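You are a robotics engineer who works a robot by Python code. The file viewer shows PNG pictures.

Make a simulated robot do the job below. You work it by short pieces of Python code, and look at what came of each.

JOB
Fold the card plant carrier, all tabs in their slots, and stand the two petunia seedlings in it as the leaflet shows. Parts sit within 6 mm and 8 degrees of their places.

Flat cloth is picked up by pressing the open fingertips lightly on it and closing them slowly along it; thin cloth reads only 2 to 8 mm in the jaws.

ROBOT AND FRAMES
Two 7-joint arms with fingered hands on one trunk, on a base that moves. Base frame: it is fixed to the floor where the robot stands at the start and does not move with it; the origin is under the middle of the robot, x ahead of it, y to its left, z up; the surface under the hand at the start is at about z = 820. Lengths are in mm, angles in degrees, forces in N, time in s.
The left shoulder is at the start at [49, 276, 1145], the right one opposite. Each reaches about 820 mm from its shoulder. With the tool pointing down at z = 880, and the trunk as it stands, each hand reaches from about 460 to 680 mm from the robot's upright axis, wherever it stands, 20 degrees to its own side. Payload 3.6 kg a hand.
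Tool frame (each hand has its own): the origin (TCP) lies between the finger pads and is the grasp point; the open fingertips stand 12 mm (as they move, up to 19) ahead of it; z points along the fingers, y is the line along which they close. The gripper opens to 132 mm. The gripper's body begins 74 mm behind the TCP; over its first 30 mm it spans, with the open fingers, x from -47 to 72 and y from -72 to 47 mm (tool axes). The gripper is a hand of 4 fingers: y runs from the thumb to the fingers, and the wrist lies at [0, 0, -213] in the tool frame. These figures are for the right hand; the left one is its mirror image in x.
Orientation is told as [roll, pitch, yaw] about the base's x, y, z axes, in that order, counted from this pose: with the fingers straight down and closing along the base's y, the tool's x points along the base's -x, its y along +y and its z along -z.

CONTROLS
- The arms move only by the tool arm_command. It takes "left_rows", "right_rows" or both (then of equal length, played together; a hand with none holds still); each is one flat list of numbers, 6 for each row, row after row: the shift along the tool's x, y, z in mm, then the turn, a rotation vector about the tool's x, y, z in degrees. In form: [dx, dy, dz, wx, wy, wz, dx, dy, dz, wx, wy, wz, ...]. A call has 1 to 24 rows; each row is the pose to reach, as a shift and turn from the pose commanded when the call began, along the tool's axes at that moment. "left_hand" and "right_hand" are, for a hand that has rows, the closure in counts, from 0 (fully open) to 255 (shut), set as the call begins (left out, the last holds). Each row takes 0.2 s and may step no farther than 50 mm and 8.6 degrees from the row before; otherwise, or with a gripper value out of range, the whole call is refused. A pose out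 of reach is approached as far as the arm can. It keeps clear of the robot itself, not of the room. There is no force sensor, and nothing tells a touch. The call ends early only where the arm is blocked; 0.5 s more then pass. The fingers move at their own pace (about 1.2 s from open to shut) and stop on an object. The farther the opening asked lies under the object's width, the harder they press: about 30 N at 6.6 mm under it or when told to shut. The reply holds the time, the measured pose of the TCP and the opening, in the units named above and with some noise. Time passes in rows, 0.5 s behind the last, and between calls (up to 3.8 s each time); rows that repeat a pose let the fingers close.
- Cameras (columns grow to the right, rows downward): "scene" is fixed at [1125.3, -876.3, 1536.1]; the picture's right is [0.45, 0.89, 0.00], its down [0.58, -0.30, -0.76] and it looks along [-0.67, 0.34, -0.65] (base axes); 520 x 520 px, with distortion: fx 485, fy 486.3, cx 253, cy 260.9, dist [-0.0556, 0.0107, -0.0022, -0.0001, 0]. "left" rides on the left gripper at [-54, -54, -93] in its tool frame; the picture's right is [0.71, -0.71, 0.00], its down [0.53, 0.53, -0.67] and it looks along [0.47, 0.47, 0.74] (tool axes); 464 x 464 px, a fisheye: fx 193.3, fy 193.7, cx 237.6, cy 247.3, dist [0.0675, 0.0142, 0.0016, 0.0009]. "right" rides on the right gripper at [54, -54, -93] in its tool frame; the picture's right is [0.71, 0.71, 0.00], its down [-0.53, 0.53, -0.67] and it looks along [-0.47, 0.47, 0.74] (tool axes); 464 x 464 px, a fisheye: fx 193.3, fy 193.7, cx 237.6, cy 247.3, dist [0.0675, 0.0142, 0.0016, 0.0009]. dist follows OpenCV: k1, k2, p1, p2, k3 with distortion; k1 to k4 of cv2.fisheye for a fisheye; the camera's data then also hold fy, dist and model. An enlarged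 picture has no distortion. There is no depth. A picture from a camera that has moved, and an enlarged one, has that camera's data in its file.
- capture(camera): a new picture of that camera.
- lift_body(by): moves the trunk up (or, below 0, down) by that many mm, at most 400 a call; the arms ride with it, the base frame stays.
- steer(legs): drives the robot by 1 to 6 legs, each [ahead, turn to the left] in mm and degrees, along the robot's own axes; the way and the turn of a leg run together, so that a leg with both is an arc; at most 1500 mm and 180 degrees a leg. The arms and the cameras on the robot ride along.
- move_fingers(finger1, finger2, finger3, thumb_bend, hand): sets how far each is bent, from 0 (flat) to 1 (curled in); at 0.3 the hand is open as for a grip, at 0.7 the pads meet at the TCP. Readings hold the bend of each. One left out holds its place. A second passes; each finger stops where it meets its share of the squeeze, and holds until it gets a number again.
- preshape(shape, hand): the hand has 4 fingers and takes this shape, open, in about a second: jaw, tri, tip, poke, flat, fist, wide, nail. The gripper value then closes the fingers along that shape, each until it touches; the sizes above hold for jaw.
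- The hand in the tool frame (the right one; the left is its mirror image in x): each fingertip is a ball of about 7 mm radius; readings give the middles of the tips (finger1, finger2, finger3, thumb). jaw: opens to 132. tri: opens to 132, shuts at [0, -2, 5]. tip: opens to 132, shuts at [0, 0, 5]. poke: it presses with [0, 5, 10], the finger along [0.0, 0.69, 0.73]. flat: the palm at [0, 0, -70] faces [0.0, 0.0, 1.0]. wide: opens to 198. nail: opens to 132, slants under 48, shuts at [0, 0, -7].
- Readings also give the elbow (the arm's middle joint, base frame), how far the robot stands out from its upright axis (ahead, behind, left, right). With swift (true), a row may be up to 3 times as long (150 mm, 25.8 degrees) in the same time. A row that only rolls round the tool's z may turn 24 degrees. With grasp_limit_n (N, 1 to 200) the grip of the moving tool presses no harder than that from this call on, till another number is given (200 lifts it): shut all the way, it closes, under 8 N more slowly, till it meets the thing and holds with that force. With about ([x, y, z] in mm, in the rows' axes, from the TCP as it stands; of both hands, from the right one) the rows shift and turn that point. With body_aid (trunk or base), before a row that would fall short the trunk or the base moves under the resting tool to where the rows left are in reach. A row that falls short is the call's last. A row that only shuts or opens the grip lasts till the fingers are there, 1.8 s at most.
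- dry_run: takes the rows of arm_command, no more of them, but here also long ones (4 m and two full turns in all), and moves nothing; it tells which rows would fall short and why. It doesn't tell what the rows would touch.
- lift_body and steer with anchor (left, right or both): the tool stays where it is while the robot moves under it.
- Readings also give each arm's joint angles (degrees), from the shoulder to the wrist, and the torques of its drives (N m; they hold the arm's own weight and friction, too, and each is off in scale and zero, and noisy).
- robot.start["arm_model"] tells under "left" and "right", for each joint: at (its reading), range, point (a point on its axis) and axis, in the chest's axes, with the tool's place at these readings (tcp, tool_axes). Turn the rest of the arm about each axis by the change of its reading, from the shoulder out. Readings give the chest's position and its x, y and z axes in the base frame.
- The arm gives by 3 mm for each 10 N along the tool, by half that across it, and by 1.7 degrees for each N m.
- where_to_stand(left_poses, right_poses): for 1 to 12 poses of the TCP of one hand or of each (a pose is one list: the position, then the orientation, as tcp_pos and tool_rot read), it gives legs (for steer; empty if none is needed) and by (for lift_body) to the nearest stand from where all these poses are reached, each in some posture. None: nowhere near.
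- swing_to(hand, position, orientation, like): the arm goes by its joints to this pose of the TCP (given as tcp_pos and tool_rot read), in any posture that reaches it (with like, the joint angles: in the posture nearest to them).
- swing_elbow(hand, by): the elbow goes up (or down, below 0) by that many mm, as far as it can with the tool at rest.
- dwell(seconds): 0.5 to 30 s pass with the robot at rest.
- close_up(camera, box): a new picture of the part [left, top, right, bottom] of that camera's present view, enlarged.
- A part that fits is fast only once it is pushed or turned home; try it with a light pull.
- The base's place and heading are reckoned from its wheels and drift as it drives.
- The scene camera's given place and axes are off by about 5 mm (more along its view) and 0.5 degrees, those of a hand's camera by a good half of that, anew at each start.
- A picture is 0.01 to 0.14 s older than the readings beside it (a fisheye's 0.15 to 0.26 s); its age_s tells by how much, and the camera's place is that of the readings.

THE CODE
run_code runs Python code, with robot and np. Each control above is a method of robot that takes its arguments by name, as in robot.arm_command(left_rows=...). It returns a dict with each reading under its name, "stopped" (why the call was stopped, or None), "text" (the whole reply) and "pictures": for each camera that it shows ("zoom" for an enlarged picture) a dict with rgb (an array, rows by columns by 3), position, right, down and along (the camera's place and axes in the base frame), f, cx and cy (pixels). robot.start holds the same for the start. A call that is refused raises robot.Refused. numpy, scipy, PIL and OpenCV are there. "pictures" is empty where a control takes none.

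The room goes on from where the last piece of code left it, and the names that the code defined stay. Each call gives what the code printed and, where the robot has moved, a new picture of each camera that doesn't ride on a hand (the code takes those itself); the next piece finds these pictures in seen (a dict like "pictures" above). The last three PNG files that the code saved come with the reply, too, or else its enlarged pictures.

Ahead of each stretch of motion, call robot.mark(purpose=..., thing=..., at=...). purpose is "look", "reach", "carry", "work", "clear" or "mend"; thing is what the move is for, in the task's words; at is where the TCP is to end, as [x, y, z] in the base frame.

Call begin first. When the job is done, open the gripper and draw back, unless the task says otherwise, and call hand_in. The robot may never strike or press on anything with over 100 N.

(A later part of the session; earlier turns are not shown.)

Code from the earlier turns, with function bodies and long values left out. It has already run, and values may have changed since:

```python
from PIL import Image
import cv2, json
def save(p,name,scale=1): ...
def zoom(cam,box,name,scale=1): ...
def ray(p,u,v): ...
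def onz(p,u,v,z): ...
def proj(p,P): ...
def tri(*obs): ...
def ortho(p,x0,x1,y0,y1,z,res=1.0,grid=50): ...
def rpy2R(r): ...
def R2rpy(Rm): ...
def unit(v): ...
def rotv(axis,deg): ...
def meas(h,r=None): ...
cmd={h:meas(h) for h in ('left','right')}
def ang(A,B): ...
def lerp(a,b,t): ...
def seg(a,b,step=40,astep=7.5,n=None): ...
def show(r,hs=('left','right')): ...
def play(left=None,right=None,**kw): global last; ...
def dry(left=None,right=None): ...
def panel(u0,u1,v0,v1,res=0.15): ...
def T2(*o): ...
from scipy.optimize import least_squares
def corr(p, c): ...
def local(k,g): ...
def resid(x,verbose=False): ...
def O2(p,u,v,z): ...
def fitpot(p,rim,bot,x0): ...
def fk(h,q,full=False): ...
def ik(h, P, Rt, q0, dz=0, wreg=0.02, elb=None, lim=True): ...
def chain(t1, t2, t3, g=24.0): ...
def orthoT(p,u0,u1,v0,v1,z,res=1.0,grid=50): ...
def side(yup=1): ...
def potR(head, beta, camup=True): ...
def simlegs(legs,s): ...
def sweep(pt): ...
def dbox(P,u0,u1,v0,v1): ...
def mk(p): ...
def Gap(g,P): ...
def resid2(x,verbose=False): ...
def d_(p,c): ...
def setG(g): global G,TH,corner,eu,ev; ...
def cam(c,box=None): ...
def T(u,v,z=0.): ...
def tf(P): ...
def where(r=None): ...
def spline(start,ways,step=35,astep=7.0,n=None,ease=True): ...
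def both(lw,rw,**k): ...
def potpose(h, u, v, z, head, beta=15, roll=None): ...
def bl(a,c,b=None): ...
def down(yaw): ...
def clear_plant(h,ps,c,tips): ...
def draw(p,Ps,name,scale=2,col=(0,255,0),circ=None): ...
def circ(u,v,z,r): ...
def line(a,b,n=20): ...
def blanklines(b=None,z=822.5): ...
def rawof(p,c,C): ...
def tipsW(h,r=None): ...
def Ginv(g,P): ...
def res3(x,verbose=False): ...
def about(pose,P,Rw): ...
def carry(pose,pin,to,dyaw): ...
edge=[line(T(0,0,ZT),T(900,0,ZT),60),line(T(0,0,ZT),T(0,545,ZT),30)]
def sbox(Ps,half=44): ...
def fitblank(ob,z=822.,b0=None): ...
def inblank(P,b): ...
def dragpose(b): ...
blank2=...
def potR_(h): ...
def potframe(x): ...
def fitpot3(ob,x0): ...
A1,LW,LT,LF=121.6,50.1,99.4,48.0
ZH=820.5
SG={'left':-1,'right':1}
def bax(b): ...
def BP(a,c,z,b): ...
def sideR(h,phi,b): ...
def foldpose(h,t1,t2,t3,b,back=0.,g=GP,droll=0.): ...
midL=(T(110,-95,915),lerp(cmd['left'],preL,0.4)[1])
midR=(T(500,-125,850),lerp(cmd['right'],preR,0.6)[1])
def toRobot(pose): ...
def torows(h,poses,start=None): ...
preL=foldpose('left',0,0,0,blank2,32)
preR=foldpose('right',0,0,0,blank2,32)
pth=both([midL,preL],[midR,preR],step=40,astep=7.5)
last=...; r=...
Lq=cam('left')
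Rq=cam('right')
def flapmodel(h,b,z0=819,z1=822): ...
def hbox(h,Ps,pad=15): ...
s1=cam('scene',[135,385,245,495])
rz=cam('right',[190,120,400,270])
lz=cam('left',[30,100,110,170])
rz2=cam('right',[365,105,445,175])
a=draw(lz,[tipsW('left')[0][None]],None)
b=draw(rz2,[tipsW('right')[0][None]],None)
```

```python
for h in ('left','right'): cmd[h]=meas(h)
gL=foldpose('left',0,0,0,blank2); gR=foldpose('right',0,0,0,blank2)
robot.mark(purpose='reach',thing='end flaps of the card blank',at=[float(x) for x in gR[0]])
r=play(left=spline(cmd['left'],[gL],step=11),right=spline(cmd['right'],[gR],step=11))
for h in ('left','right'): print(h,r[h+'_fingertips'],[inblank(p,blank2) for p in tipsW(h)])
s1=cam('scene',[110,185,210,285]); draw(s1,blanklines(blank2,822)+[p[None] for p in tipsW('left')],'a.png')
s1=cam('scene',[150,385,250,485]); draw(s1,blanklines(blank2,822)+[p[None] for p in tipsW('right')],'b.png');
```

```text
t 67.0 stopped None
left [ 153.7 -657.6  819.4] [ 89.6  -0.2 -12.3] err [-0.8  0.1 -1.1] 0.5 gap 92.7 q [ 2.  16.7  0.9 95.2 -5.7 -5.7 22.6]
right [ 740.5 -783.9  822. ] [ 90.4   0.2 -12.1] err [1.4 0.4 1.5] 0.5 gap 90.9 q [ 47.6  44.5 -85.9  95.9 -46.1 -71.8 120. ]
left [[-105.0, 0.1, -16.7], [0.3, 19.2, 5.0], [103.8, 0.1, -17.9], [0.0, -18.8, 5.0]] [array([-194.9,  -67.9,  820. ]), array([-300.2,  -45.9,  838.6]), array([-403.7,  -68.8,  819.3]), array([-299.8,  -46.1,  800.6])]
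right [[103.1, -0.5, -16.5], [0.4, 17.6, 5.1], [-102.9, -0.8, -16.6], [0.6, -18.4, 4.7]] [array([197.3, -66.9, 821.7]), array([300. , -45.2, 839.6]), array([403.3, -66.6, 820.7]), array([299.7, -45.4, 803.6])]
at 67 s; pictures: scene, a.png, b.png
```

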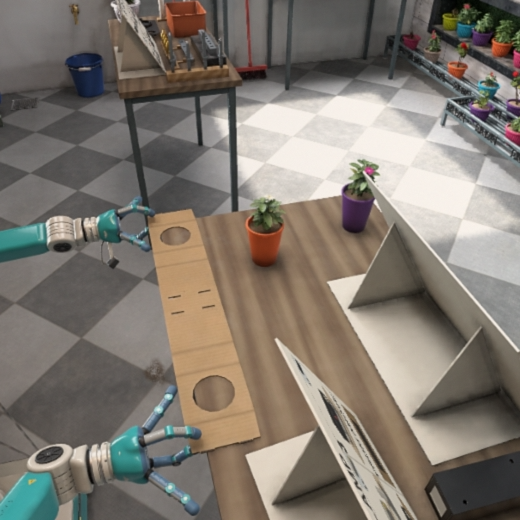

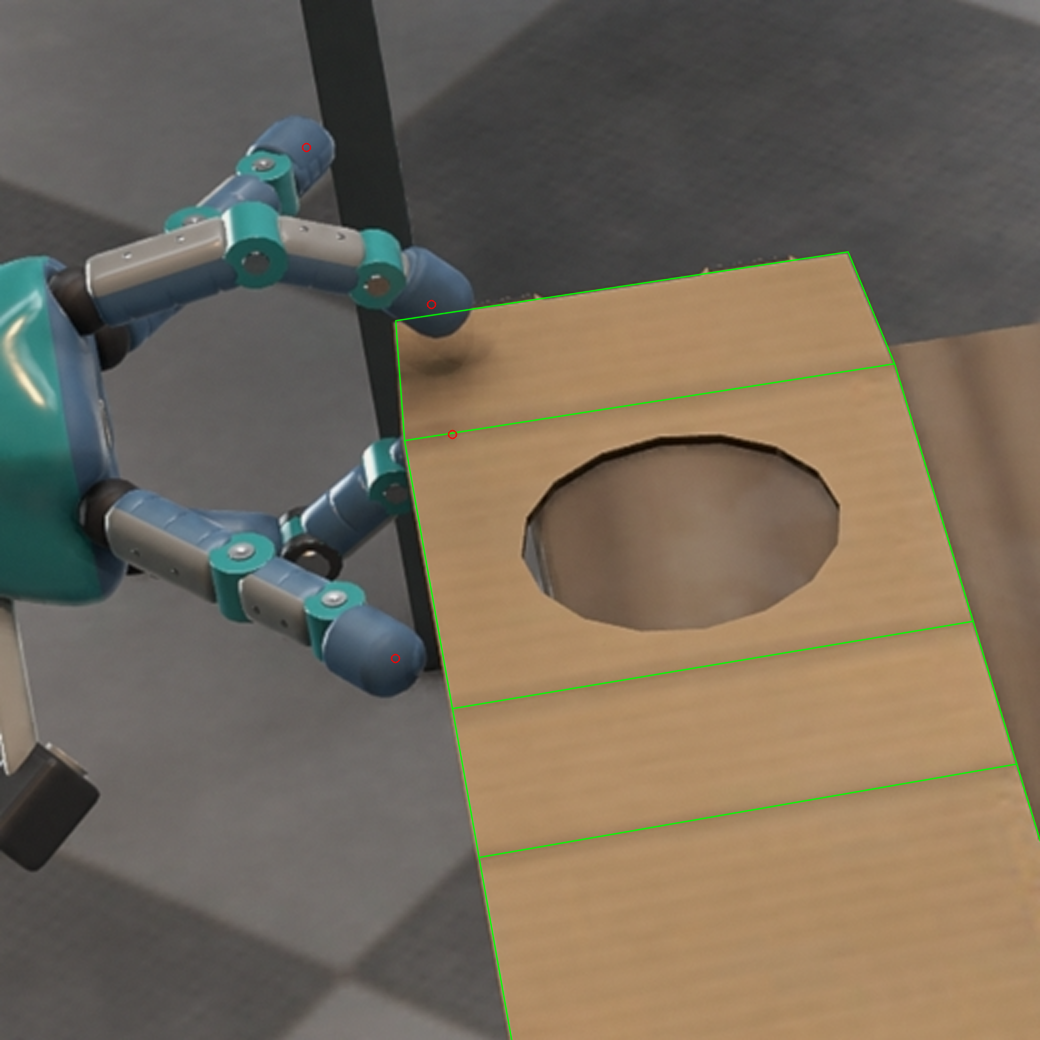

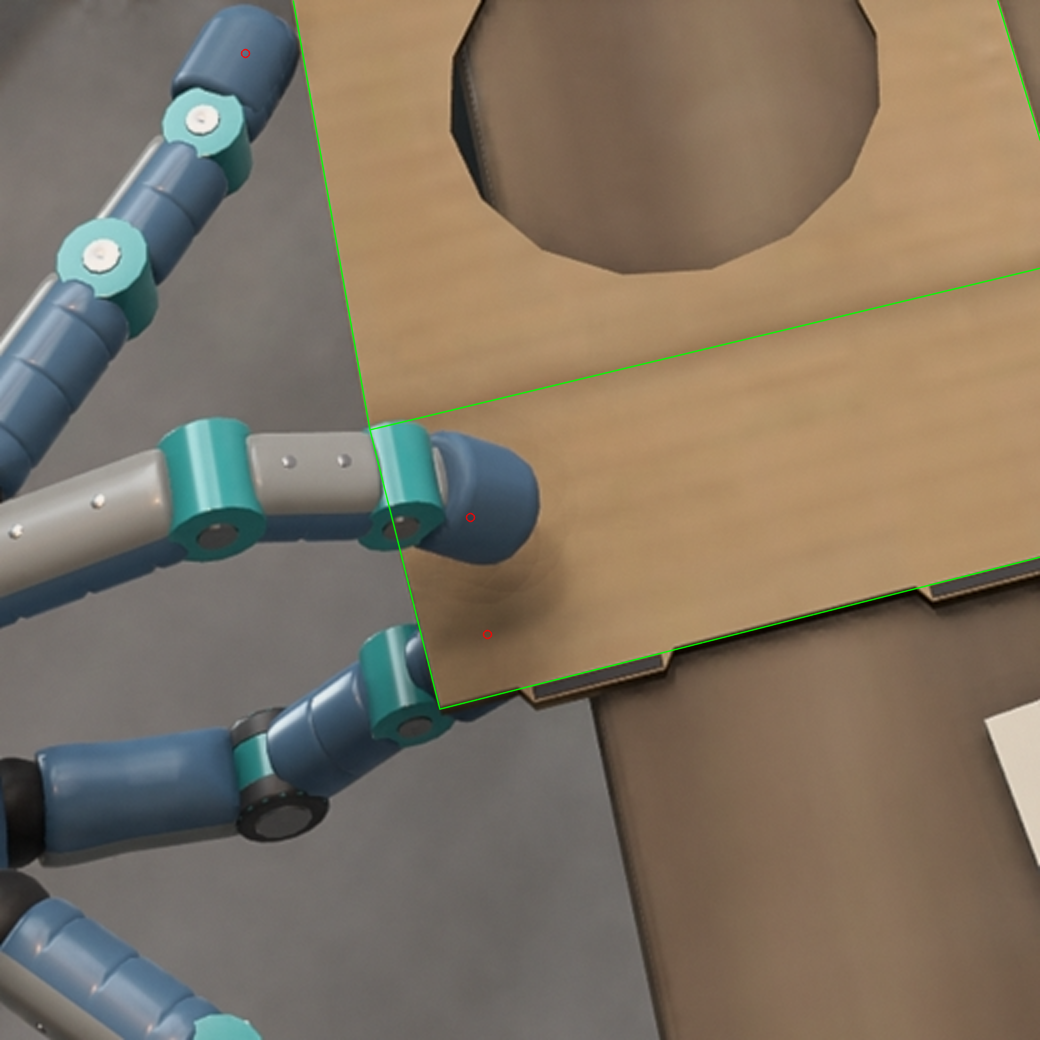

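```python
def blend(h,w=0.5): cmd[h]=lerp(cmd[h],meas(h),w)
for h in ('left','right'): blend(h)
robot.mark(purpose='work',thing='end flaps of the card blank',at=[float(x) for x in gR[0]])
for h in ('left','right'):
    r=robot.move_fingers(finger2=0.73,thumb_bend=0.73,hand=h); last=r; print(h,r[h+'_fingertips'],r[h+'_bend'])
show(r)
for h in ('left','right'): print(h,r[h+'_fingertips'],[inblank(p,blank2) for p in tipsW(h)])
s1=cam('scene',[110,185,210,285]); draw(s1,blanklines(blank2,822)+[p[None] for p in tipsW('left')],'a.png')
s1=cam('scene',[150,385,250,485]); draw(s1,blanklines(blank2,822)+[p[None] for p in tipsW('right')],'b.png')
Lq=cam('left'); draw(Lq,flapmodel('left',blank2)+edge,'l.png');
```

```text
left [[-105.0, 0.1, -16.7], [-0.6, 7.5, 5.9], [103.8, 0.1, -17.9], [-0.4, -2.8, 3.9]] [0.0, 0.69, 0.0, 0.71]
right [[103.1, -0.5, -16.5], [-0.4, 6.6, 5.5], [-103.8, 0.3, -17.1], [0.7, -3.3, 4.0]] [0.0, 0.7, 0.0, 0.7]
t 69.3 stopped None
left [ 153.8 -657.7  819.5] [ 89.6  -0.2 -12.3] err [-0.3 -0.1 -0.5] 0.2 gap 90.9 q [ 1.9 16.7  0.9 95.2 -5.8 -5.7 22.6]
right [ 740.7 -784.1  822.1] [ 90.4   0.2 -12.1] err [0.9 0.  0.9] 0.2 gap 89.4 q [ 47.6  44.5 -85.9  96.  -46.1 -71.8 120. ]
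left [[-103.7, 0.0, -18.3], [-0.6, 7.5, 5.9], [103.8, 0.1, -17.9], [-0.5, -3.2, 3.5]] [array([-196.1,  -69.5,  820. ]), array([-299.1,  -45.1,  827. ]), array([-403.6,  -68.9,  819.4]), array([-299.2,  -47.6,  816.3])]
right [[103.1, -0.5, -16.5], [-0.4, 6.6, 5.5], [-103.8, 0.3, -17.1], [0.7, -3.3, 4.0]] [array([197.6, -67.1, 821.8]), array([301. , -44.9, 828.7]), array([404.5, -67.2, 821.9]), array([299.9, -46.3, 818.8])]
at 69 s; pictures: scene, a.png, b.png, l.png
```

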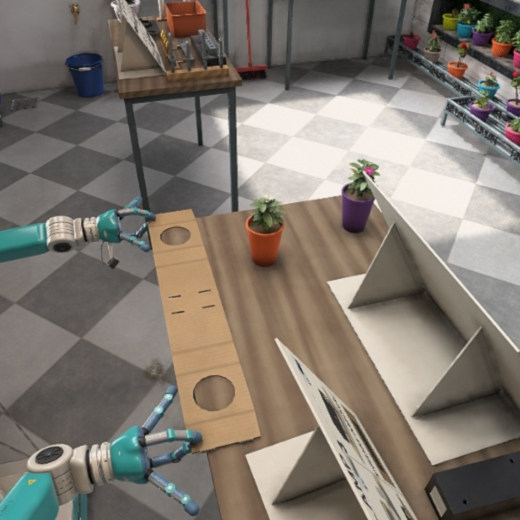

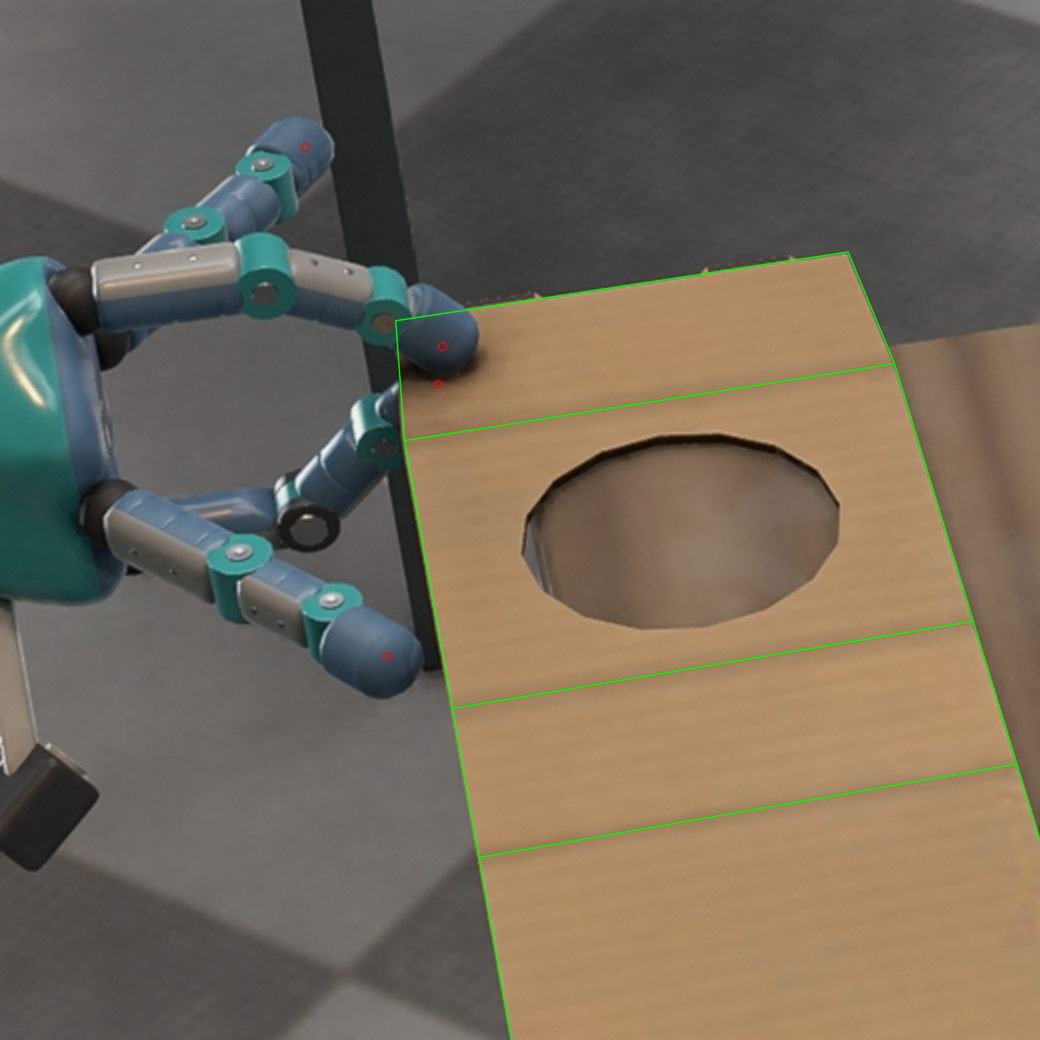

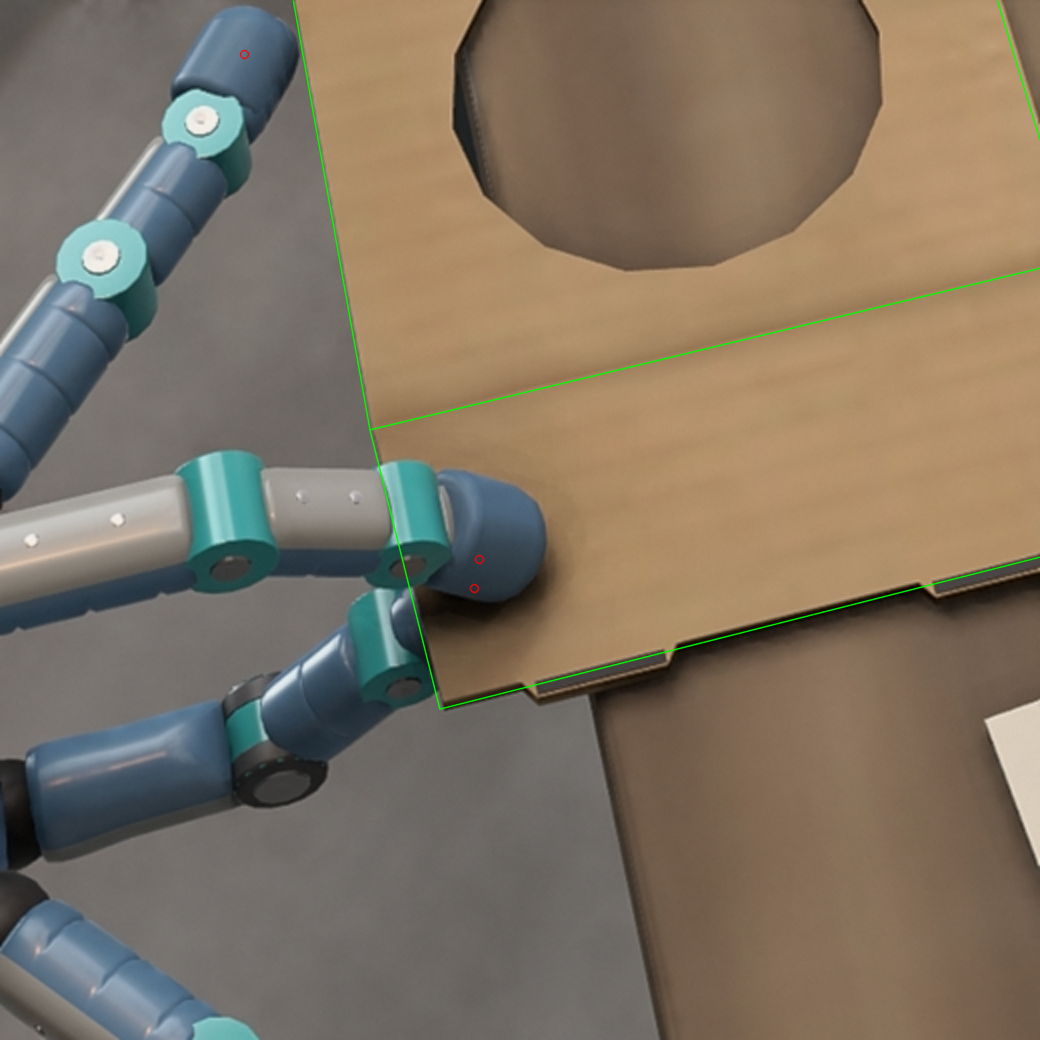

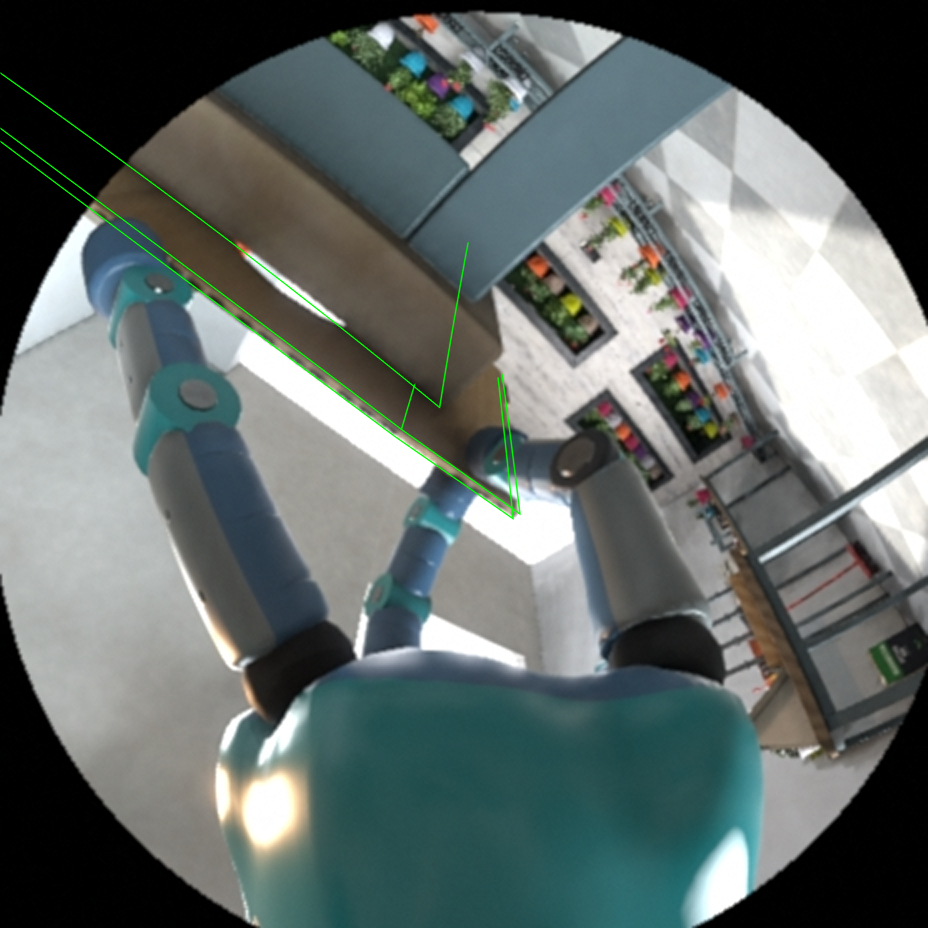

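```python
GR={}
def setgrip(h,b):
    t=np.array(last[h+'_fingertips']); off=(t[1]+t[3])/2; P,Rm=cmd[h]; q=inblank(P+Rm@off,b)
    GR[h]=dict(off=off,g=abs(q[0])-271.1,c=q[1]); print(h,GR[h],q)
for h in ('left','right'): setgrip(h,blank2)
def foldpose(h,t1,t2,t3,b,back=0.,droll=0.,dz=0.,da=0.):
    k=GR[h]; q=chain(t1,t2,t3,k['g'])[2]; Rm=sideR(h,t1+t2+t3+droll,b)
    return BP(SG[h]*(q[0]+da),k['c']-back,ZH+q[1]+dz,b)-Rm@k['off'],Rm
def foldpath(h,a,b_,bl_,n,**k):
    a=np.array(a,float); b_=np.array(b_,float); out=[]
    for i in range(1,n+1):
        s=a+(b_-a)*i/n; out.append(foldpose(h,*s[:3],bl_,droll=(s[3] if len(s)>3 else 0),**k))
    return out
def wing(h,t1,t2,t3,b,off=0.):
    s=SG[h]; c2,c3,_,e=chain(t1,t2,t3); pr=[np.array([A1,0]),c2,c3,e]; ws=[57.6,57.6,57.6,54.7]; out=[]
    for sg in (1,-1): out.append(np.vstack([line(BP(s*p[0],sg*w,ZH+p[1],b),BP(s*q[0],sg*w2,ZH+q[1],b),8) for p,q,w,w2 in zip([np.zeros(2)]+pr,pr,[57.6]+ws,ws)]))
    for p,w in zip(pr,ws): out.append(line(BP(s*p[0],-w,ZH+p[1],b),BP(s*p[0],w,ZH+p[1],b),10))
    return out
def look(stL,stR,b,boxL=(110,175,220,285),boxR=(150,350,280,480)):
    M=wing('left',*stL,b)+wing('right',*stR,b)
    global vL,vR
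    vL=cam('scene',boxL); draw(vL,M,'a.png'); vR=cam('scene',boxR); draw(vR,M,'b.png')
r=play(left=foldpath('left',(0,0,0),(0,0,48),blank2,7),right=foldpath('right',(0,0,0),(0,0,48),blank2,7))
for h in ('left','right'): print(h,r[h+'_fingertips'],r[h+'_joint torques'])
look((0,0,48),(0,0,48),blank2)
```

```text
left {'off': array([-0.6,  2.1,  4.7]), 'g': np.float64(27.8243307208582), 'c': np.float64(-46.25457447077037)} [-298.9  -46.3  822.1]
right {'off': array([0.1, 1.6, 4.8]), 'g': np.float64(28.492890319446474), 'c': np.float64(-45.81388538002478)} [299.6 -45.8 822.9]
t 71.2 stopped None
left [ 156.1 -658.7  840.8] [ 90.2  48.3 -11.7] err [-5.6  0.6  0.7] 0.5 gap 91.2 q [  2.   20.8  -3.   99.  -28.4 -10.6   0.5]
right [ 736.  -782.4  842. ] [ 90.5 -48.  -13.1] err [ 4.3 -0.   1.3] 0.6 gap 90.1 q [ 57.1  45.3 -95.9  99.4 -38.9 -78.7  74.9]
left [[-103.7, 0.0, -18.3], [0.4, 7.1, 5.4], [103.8, 0.1, -17.9], [0.2, -5.8, 3.6]] [4.75, 1.57, -0.8, 3.85, 0.18, 1.62, -0.09]
right [[102.7, 0.2, -16.4], [0.1, 5.6, 2.8], [-102.6, -0.2, -14.7], [0.1, -7.4, 3.6]] [11.06, -0.06, 4.44, 3.29, -1.09, 1.15, -0.08]
at 71 s; pictures: scene, a.png, b.png
```

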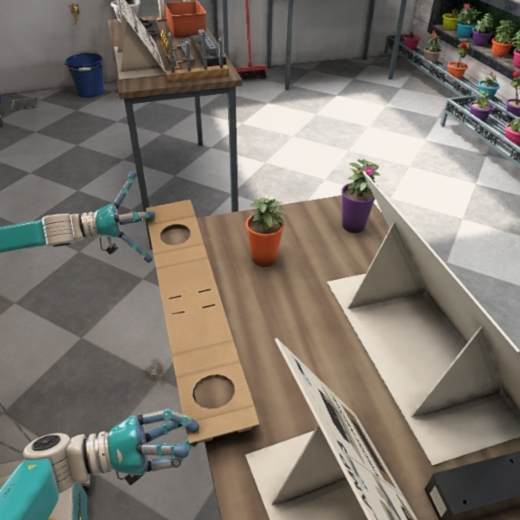

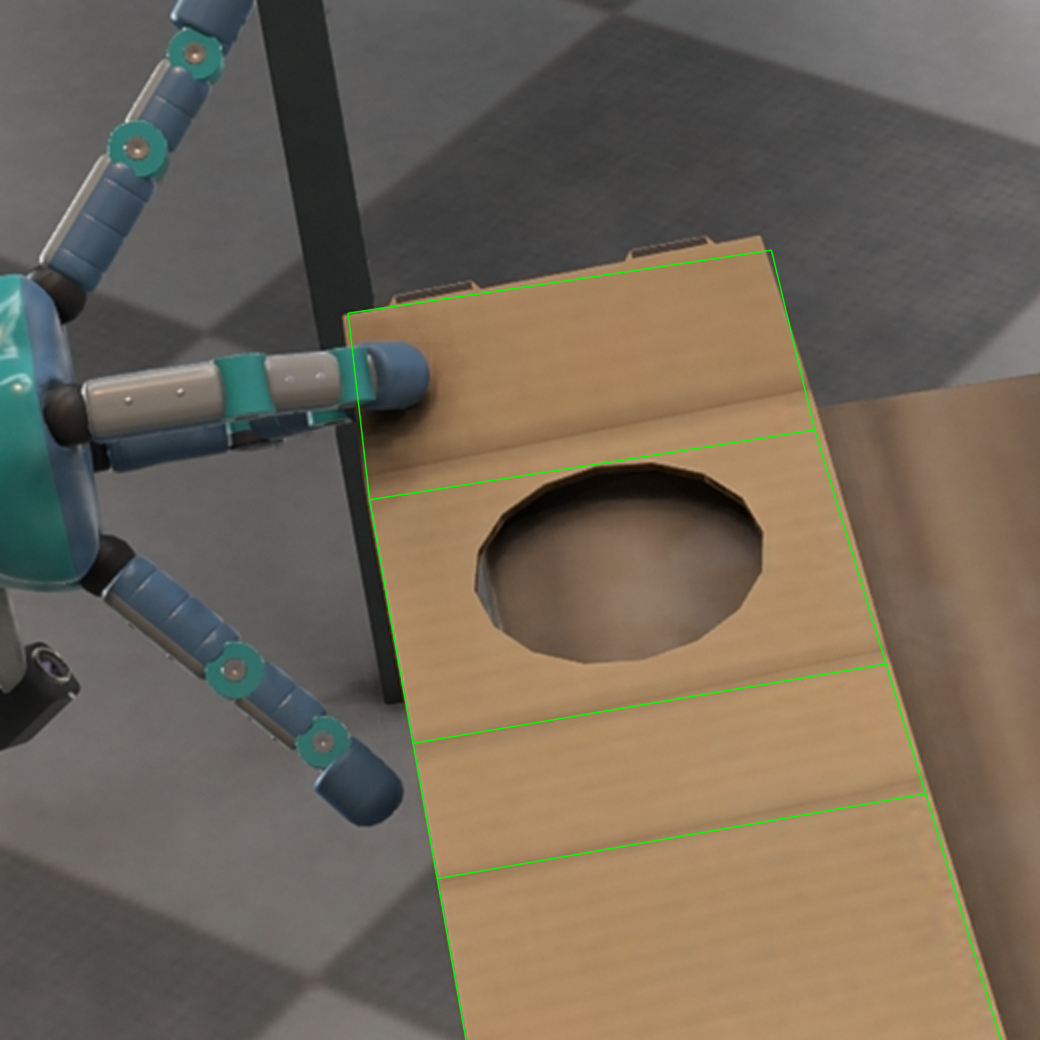

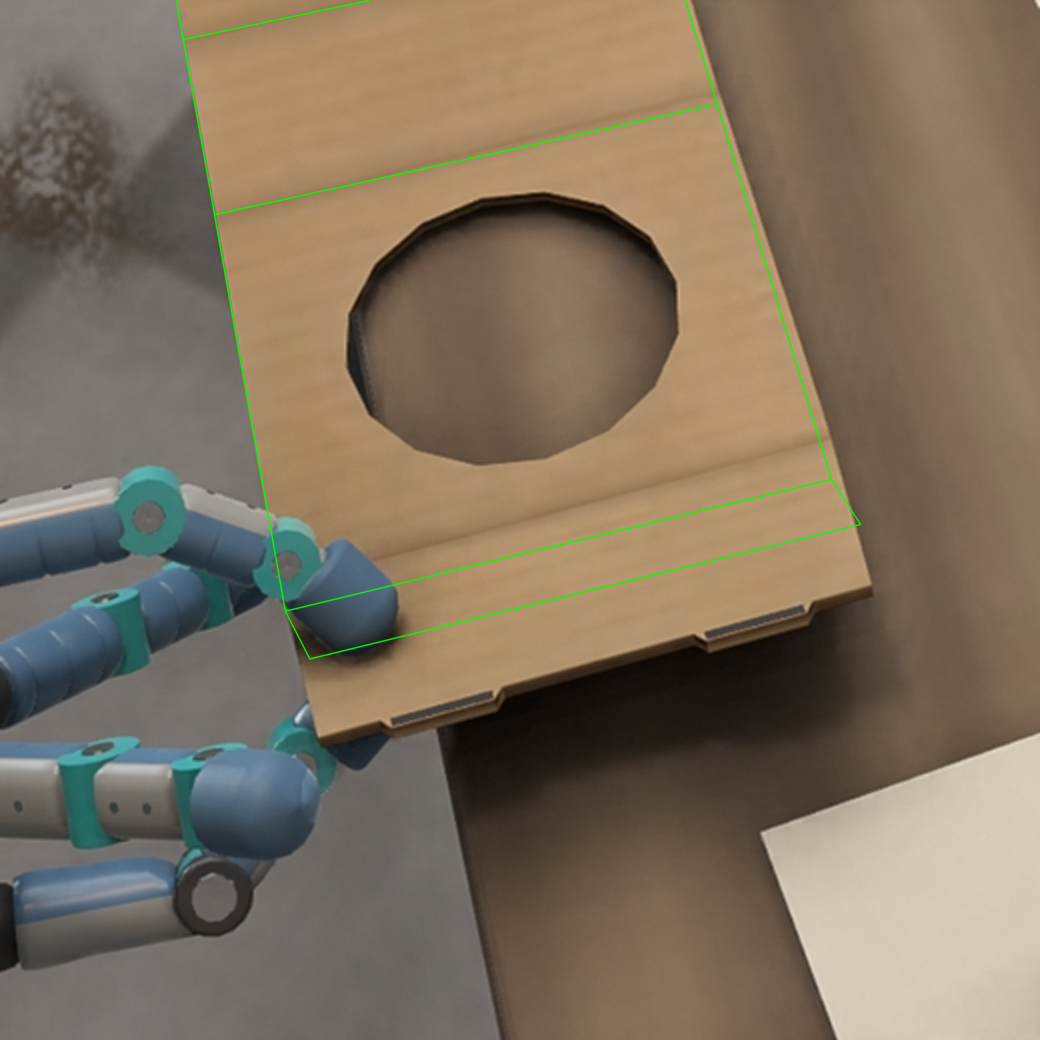

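```python
def wpt(h,k,sg,ts,b,face=1.5,dz=0.):
    # k: 1,2,3 crease, 4 flap end; sg -1 south, +1 north; face +1.5 = the face that lay up
    c2,c3,_,e=chain(*ts); p=[np.array([A1,0.]),c2,c3,e][k-1]; w=54.7 if k==4 else 57.6
    cum=np.radians(np.r_[0,np.cumsum(ts)]); a=cum[3] if k==4 else (cum[k-1]+cum[k])/2
    p=p+face*np.array([-np.sin(a),np.cos(a)])
    return BP(SG[h]*p[0],sg*w,ZH+p[1]+dz,b)
def fitwing(h,ob,t0,b,free_u=False,grip=True):
    def f(x):
        bb=b+np.array([x[3],x[4],0]); r=[(proj(p,wpt(h,k,sg,x[:3],bb,fc))[0]-[(u-.5)/2,(v-.5)/2])*np.linalg.norm(p['position']-BP(SG[h]*200,0,850,b))/p['f'] for p,k,sg,fc,u,v in ob]
        r.append([x[3]/(10 if free_u else 0.7),x[4]/2])
        if grip:
            t=tipsW(h); q=inblank((t[1]+t[3])/2,bb); g=chain(*x[:3],GR[h]['g'])[2]; r.append([(abs(q[0])-g[0])/3,(q[2]-ZH-g[1])/3])
        return np.concatenate(r)
    s=least_squares(f,np.r_[t0,0,0]); print(h,'angles',s.x[:3],'sum',round(s.x[:3].sum(),1),'shift',s.x[3:],'res',s.fun); return s.x
fitwing('right',[(vR,2,-1,1.5,214,209),(vR,2,1,1.5,719,96),(vR,3,1,1.5,828,437),(vR,4,-1,1.5,320,738),(vR,4,1,1.5,871,585)],[0,3,15],blank2)
fitwing('left',[(vL,2,-1,1.5,412,735),(vL,2,1,1.5,884,652),(vL,3,-1,1.5,366,472),(vL,3,1,1.5,806,390),(vL,4,-1,1.5,344,316),(vL,4,1,1.5,762,237)],[0,3,15],blank2)
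Lq=cam('left'); Rq=cam('right'); save(Lq,'l.png',2); save(Rq,'r.png',2)
```

```text
right angles [ 0.7  6.2 12.6] sum 19.5 shift [-0.1 -0.2] res [-0.5 -0.2 -0.8  0.4  0.1  0.1  0.2 -1.8  0.9  1.7 -0.2 -0.1 -0.3 -0.4]
left angles [ 1.8  2.9 18.2] sum 22.9 shift [-0.1 -0.3] res [-0.6 -0.4 -0.1  0.5 -1.  -1.5  1.   1.5  0.3 -2.1  0.6  2.  -0.1 -0.2  0.2  0.1]
at 71 s; pictures: l.png, r.png
```

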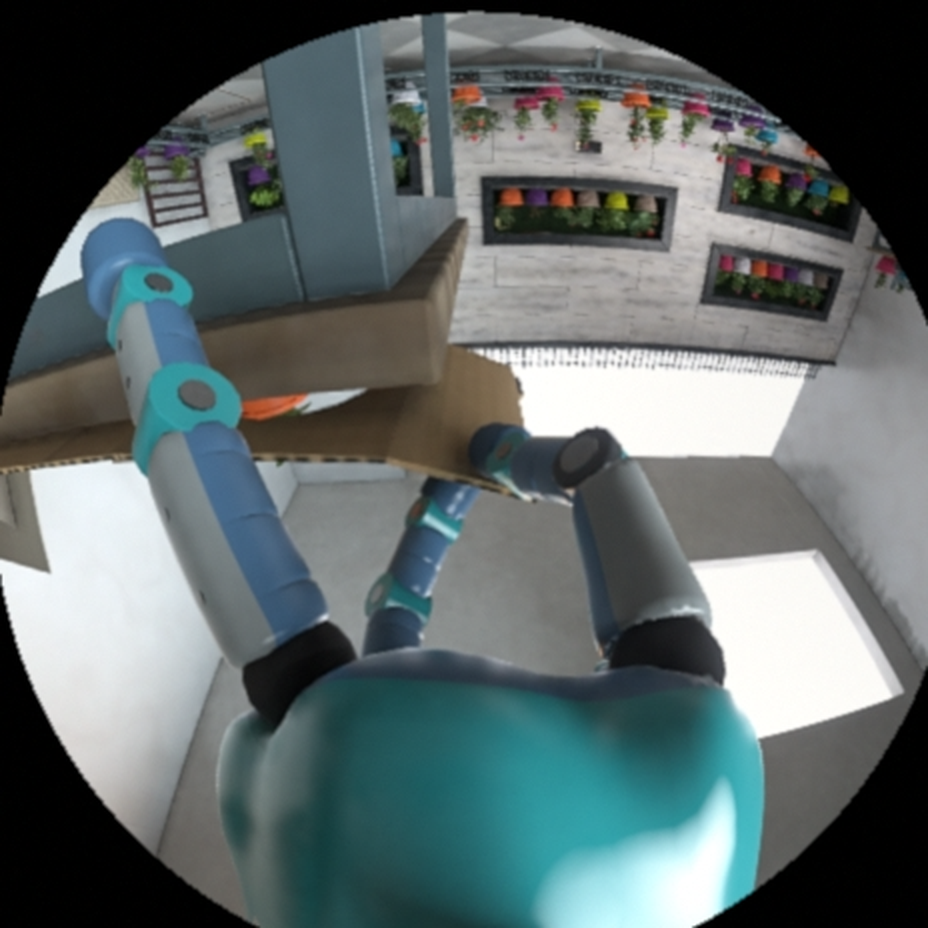

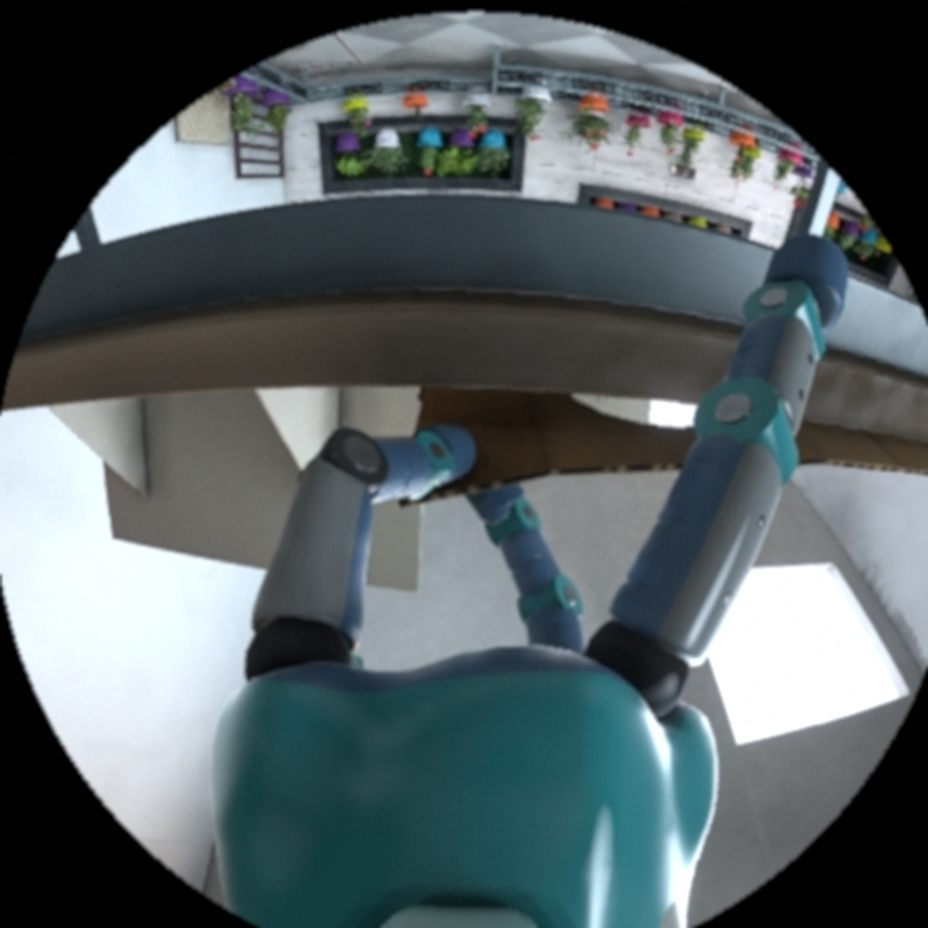

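```python
def multi(h,keys,b,ns,**k):
    out=[]
    for a,c,n in zip(keys,keys[1:],ns): out+=foldpath(h,a,c,b,n,**k)
    return out
keys=[(0,0,48,0),(0,0,42,28),(0,0,66,30)]
r=play(left=multi('left',keys,blank2,[3,4]),right=multi('right',keys,blank2,[3,4]))
for h in ('left','right'): print(h,r[h+'_fingertips'],r[h+'_joint torques'])
look((0,0,66),(0,0,66),blank2)
Lq=cam('left'); Rq=cam('right')
Image.fromarray(np.hstack([draw(Lq,wing('left',0,0,66,blank2),None),draw(Rq,wing('right',0,0,66,blank2),None)])).save('c.png')
```

```text
t 73.0 stopped None
left [ 166.  -661.2  845.7] [-91.5  84.1 166.3] err [-2.7 -0.4 -1. ] 0.2 gap 91.1 q [  3.8  30.7 -13.3 100.6 -49.1 -19.4 -17.3]
right [ 725.1 -781.5  846.8] [-91.7 -84.  169.4] err [ 0.4 -0.7 -0.1] 0.2 gap 89.7 q [  67.8   42.8 -108.9  100.7  -31.8  -85.2   34.1]
left [[-103.7, 0.0, -18.3], [-0.6, 10.1, 5.8], [103.8, 0.1, -17.9], [0.8, -2.6, 4.2]] [4.35, 5.11, 3.1, 2.45, 0.01, 0.33, -0.09]
right [[102.7, 0.2, -16.4], [-0.1, 6.5, 4.2], [-99.4, -0.1, -11.8], [-0.5, -5.0, 3.0]] [11.25, 3.21, 4.04, 0.95, -0.37, -0.19, -0.11]
at 73 s; pictures: scene, a.png, b.png, c.png
```

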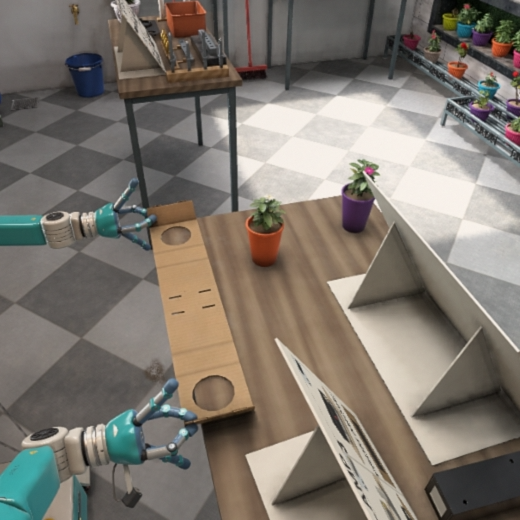

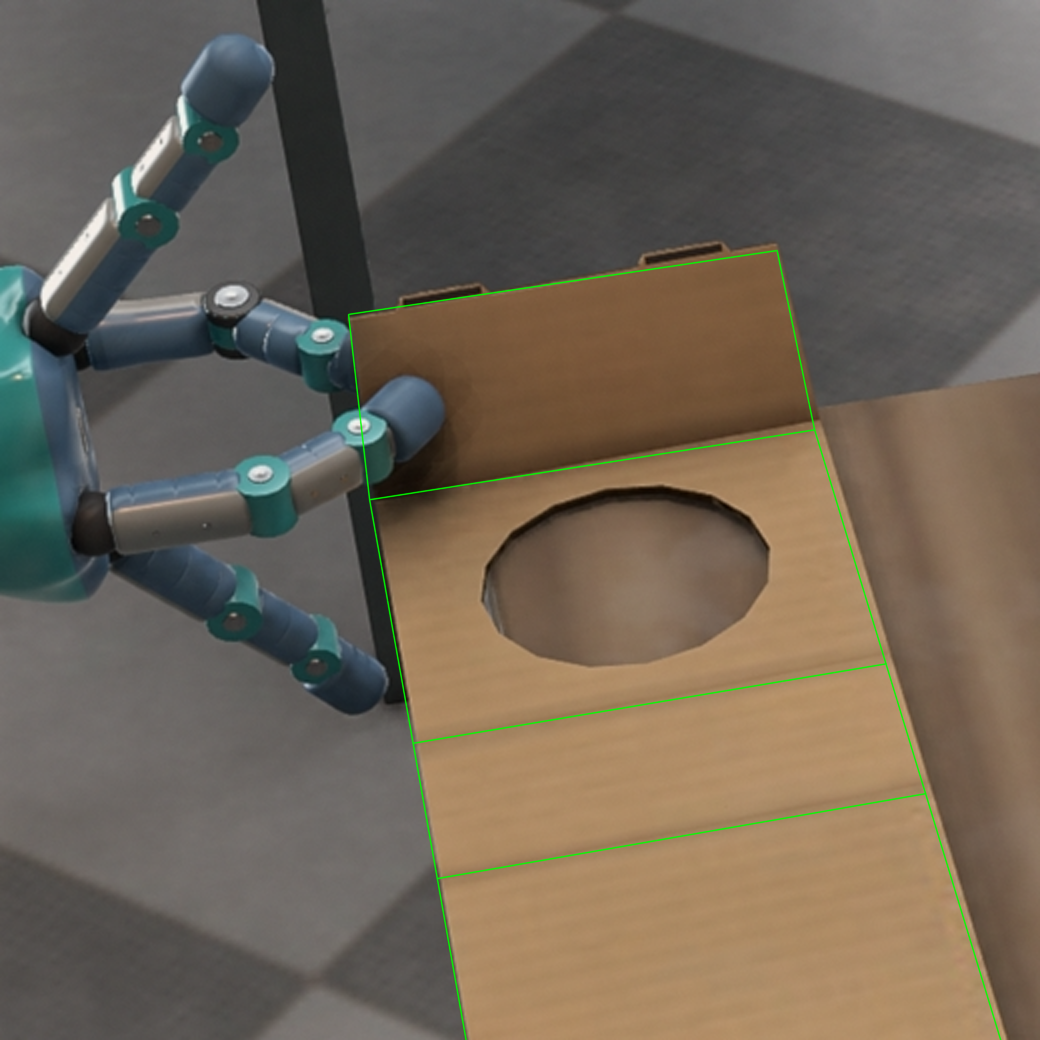

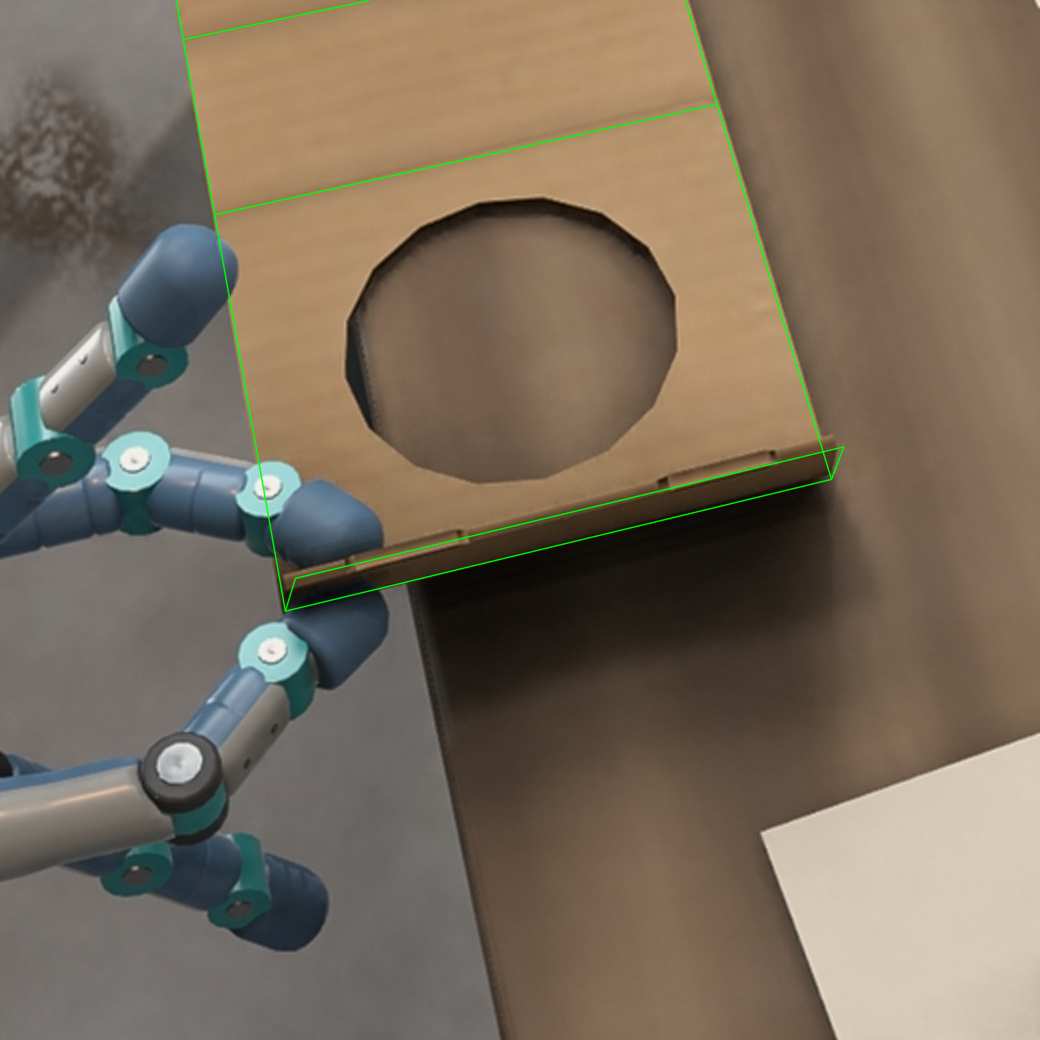

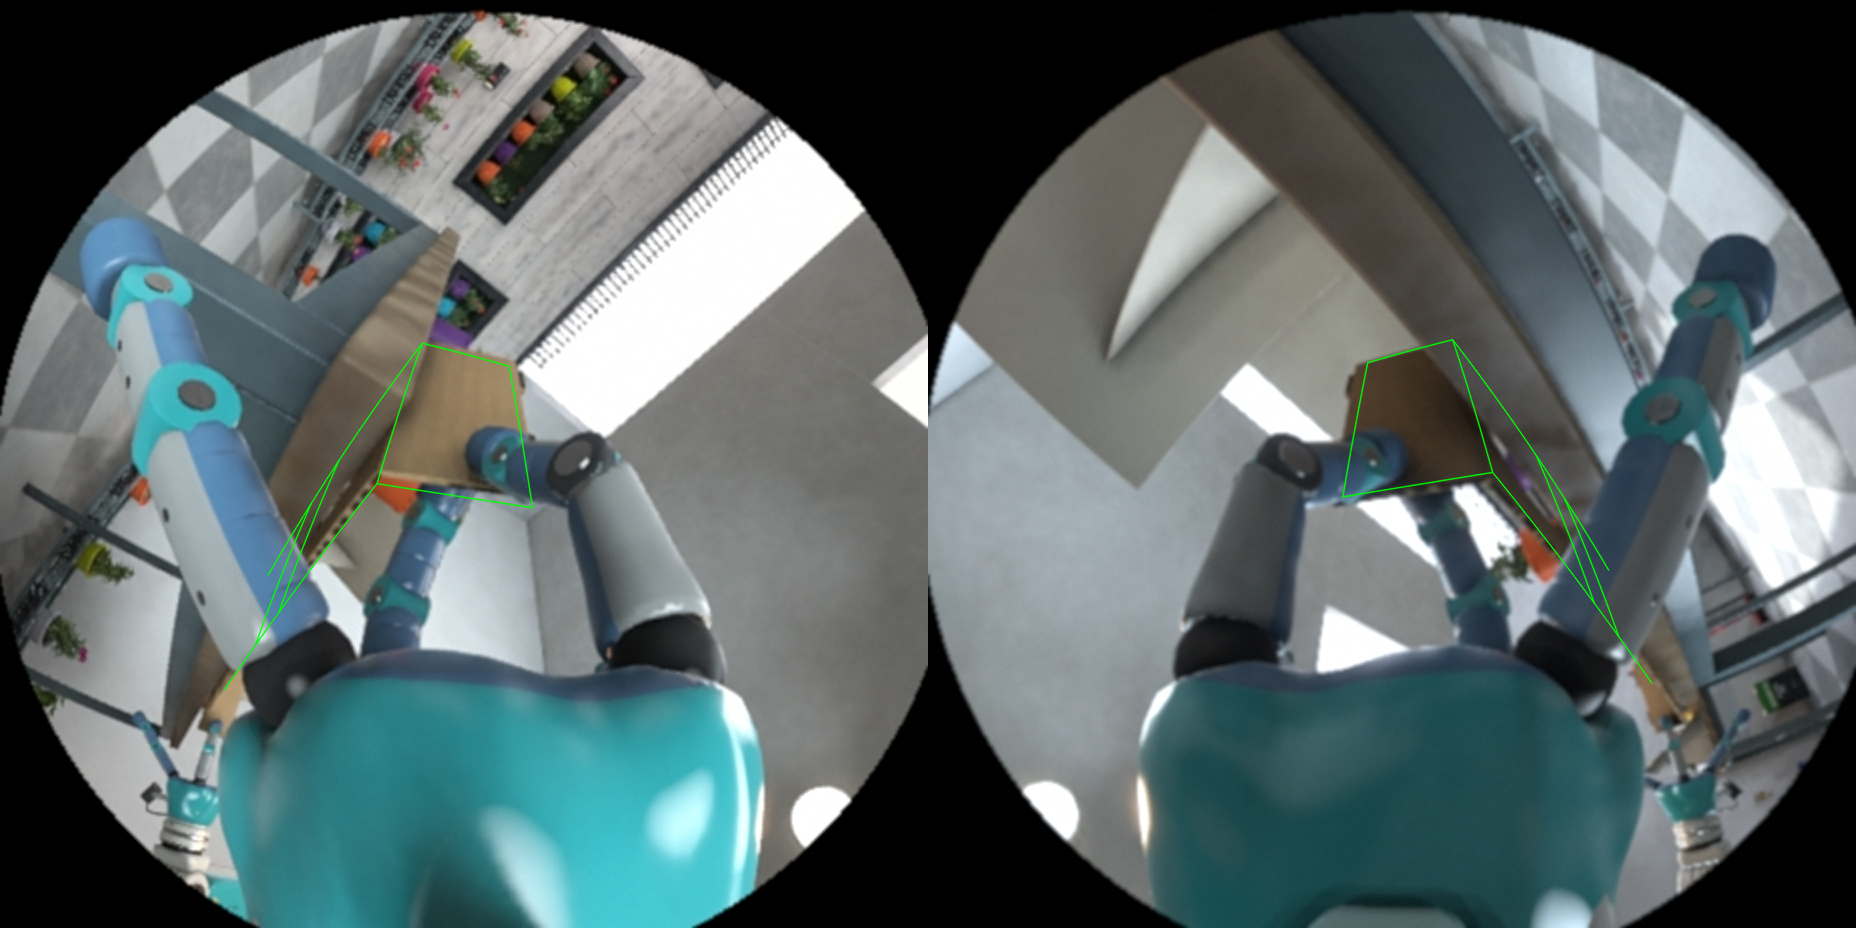

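```python
keys=[(0,0,66,30),(0,0,106,30)]
r=play(left=multi('left',keys,blank2,[6]),right=multi('right',keys,blank2,[6]))
for h in ('left','right'): print(h,r[h+'_fingertips'],r[h+'_joint torques'])
look((0,0,106),(0,0,106),blank2)
```

```text
t 74.8 stopped None
left [ 187.6 -666.4  849.9] [-90.4  43.9 167.1] err [-0.6 -1.4  0.7] 0.5 gap 90.9 q [  8.3  40.2 -26.4 102.4 -54.9 -31.2 -42.3]
right [ 704.6 -776.3  848.9] [-90.1 -44.2 167.7] err [-0.5  0.3 -0.3] 0.3 gap 89.6 q [  76.3   36.7 -118.9   99.9  -23.7  -90.3    0.8]
left [[-103.7, 0.0, -18.3], [-0.6, 10.1, 5.8], [103.8, 0.1, -17.9], [-0.2, -1.4, 2.8]] [3.66, 5.9, 5.01, 1.09, -0.21, -0.02, -0.04]
right [[102.7, 0.2, -16.4], [-0.1, 6.5, 4.2], [-99.4, -0.1, -11.8], [-0.5, -5.0, 3.0]] [11.71, 3.9, 3.92, 0.44, -0.29, -0.44, -0.11]
at 75 s; pictures: scene, a.png, b.png
```

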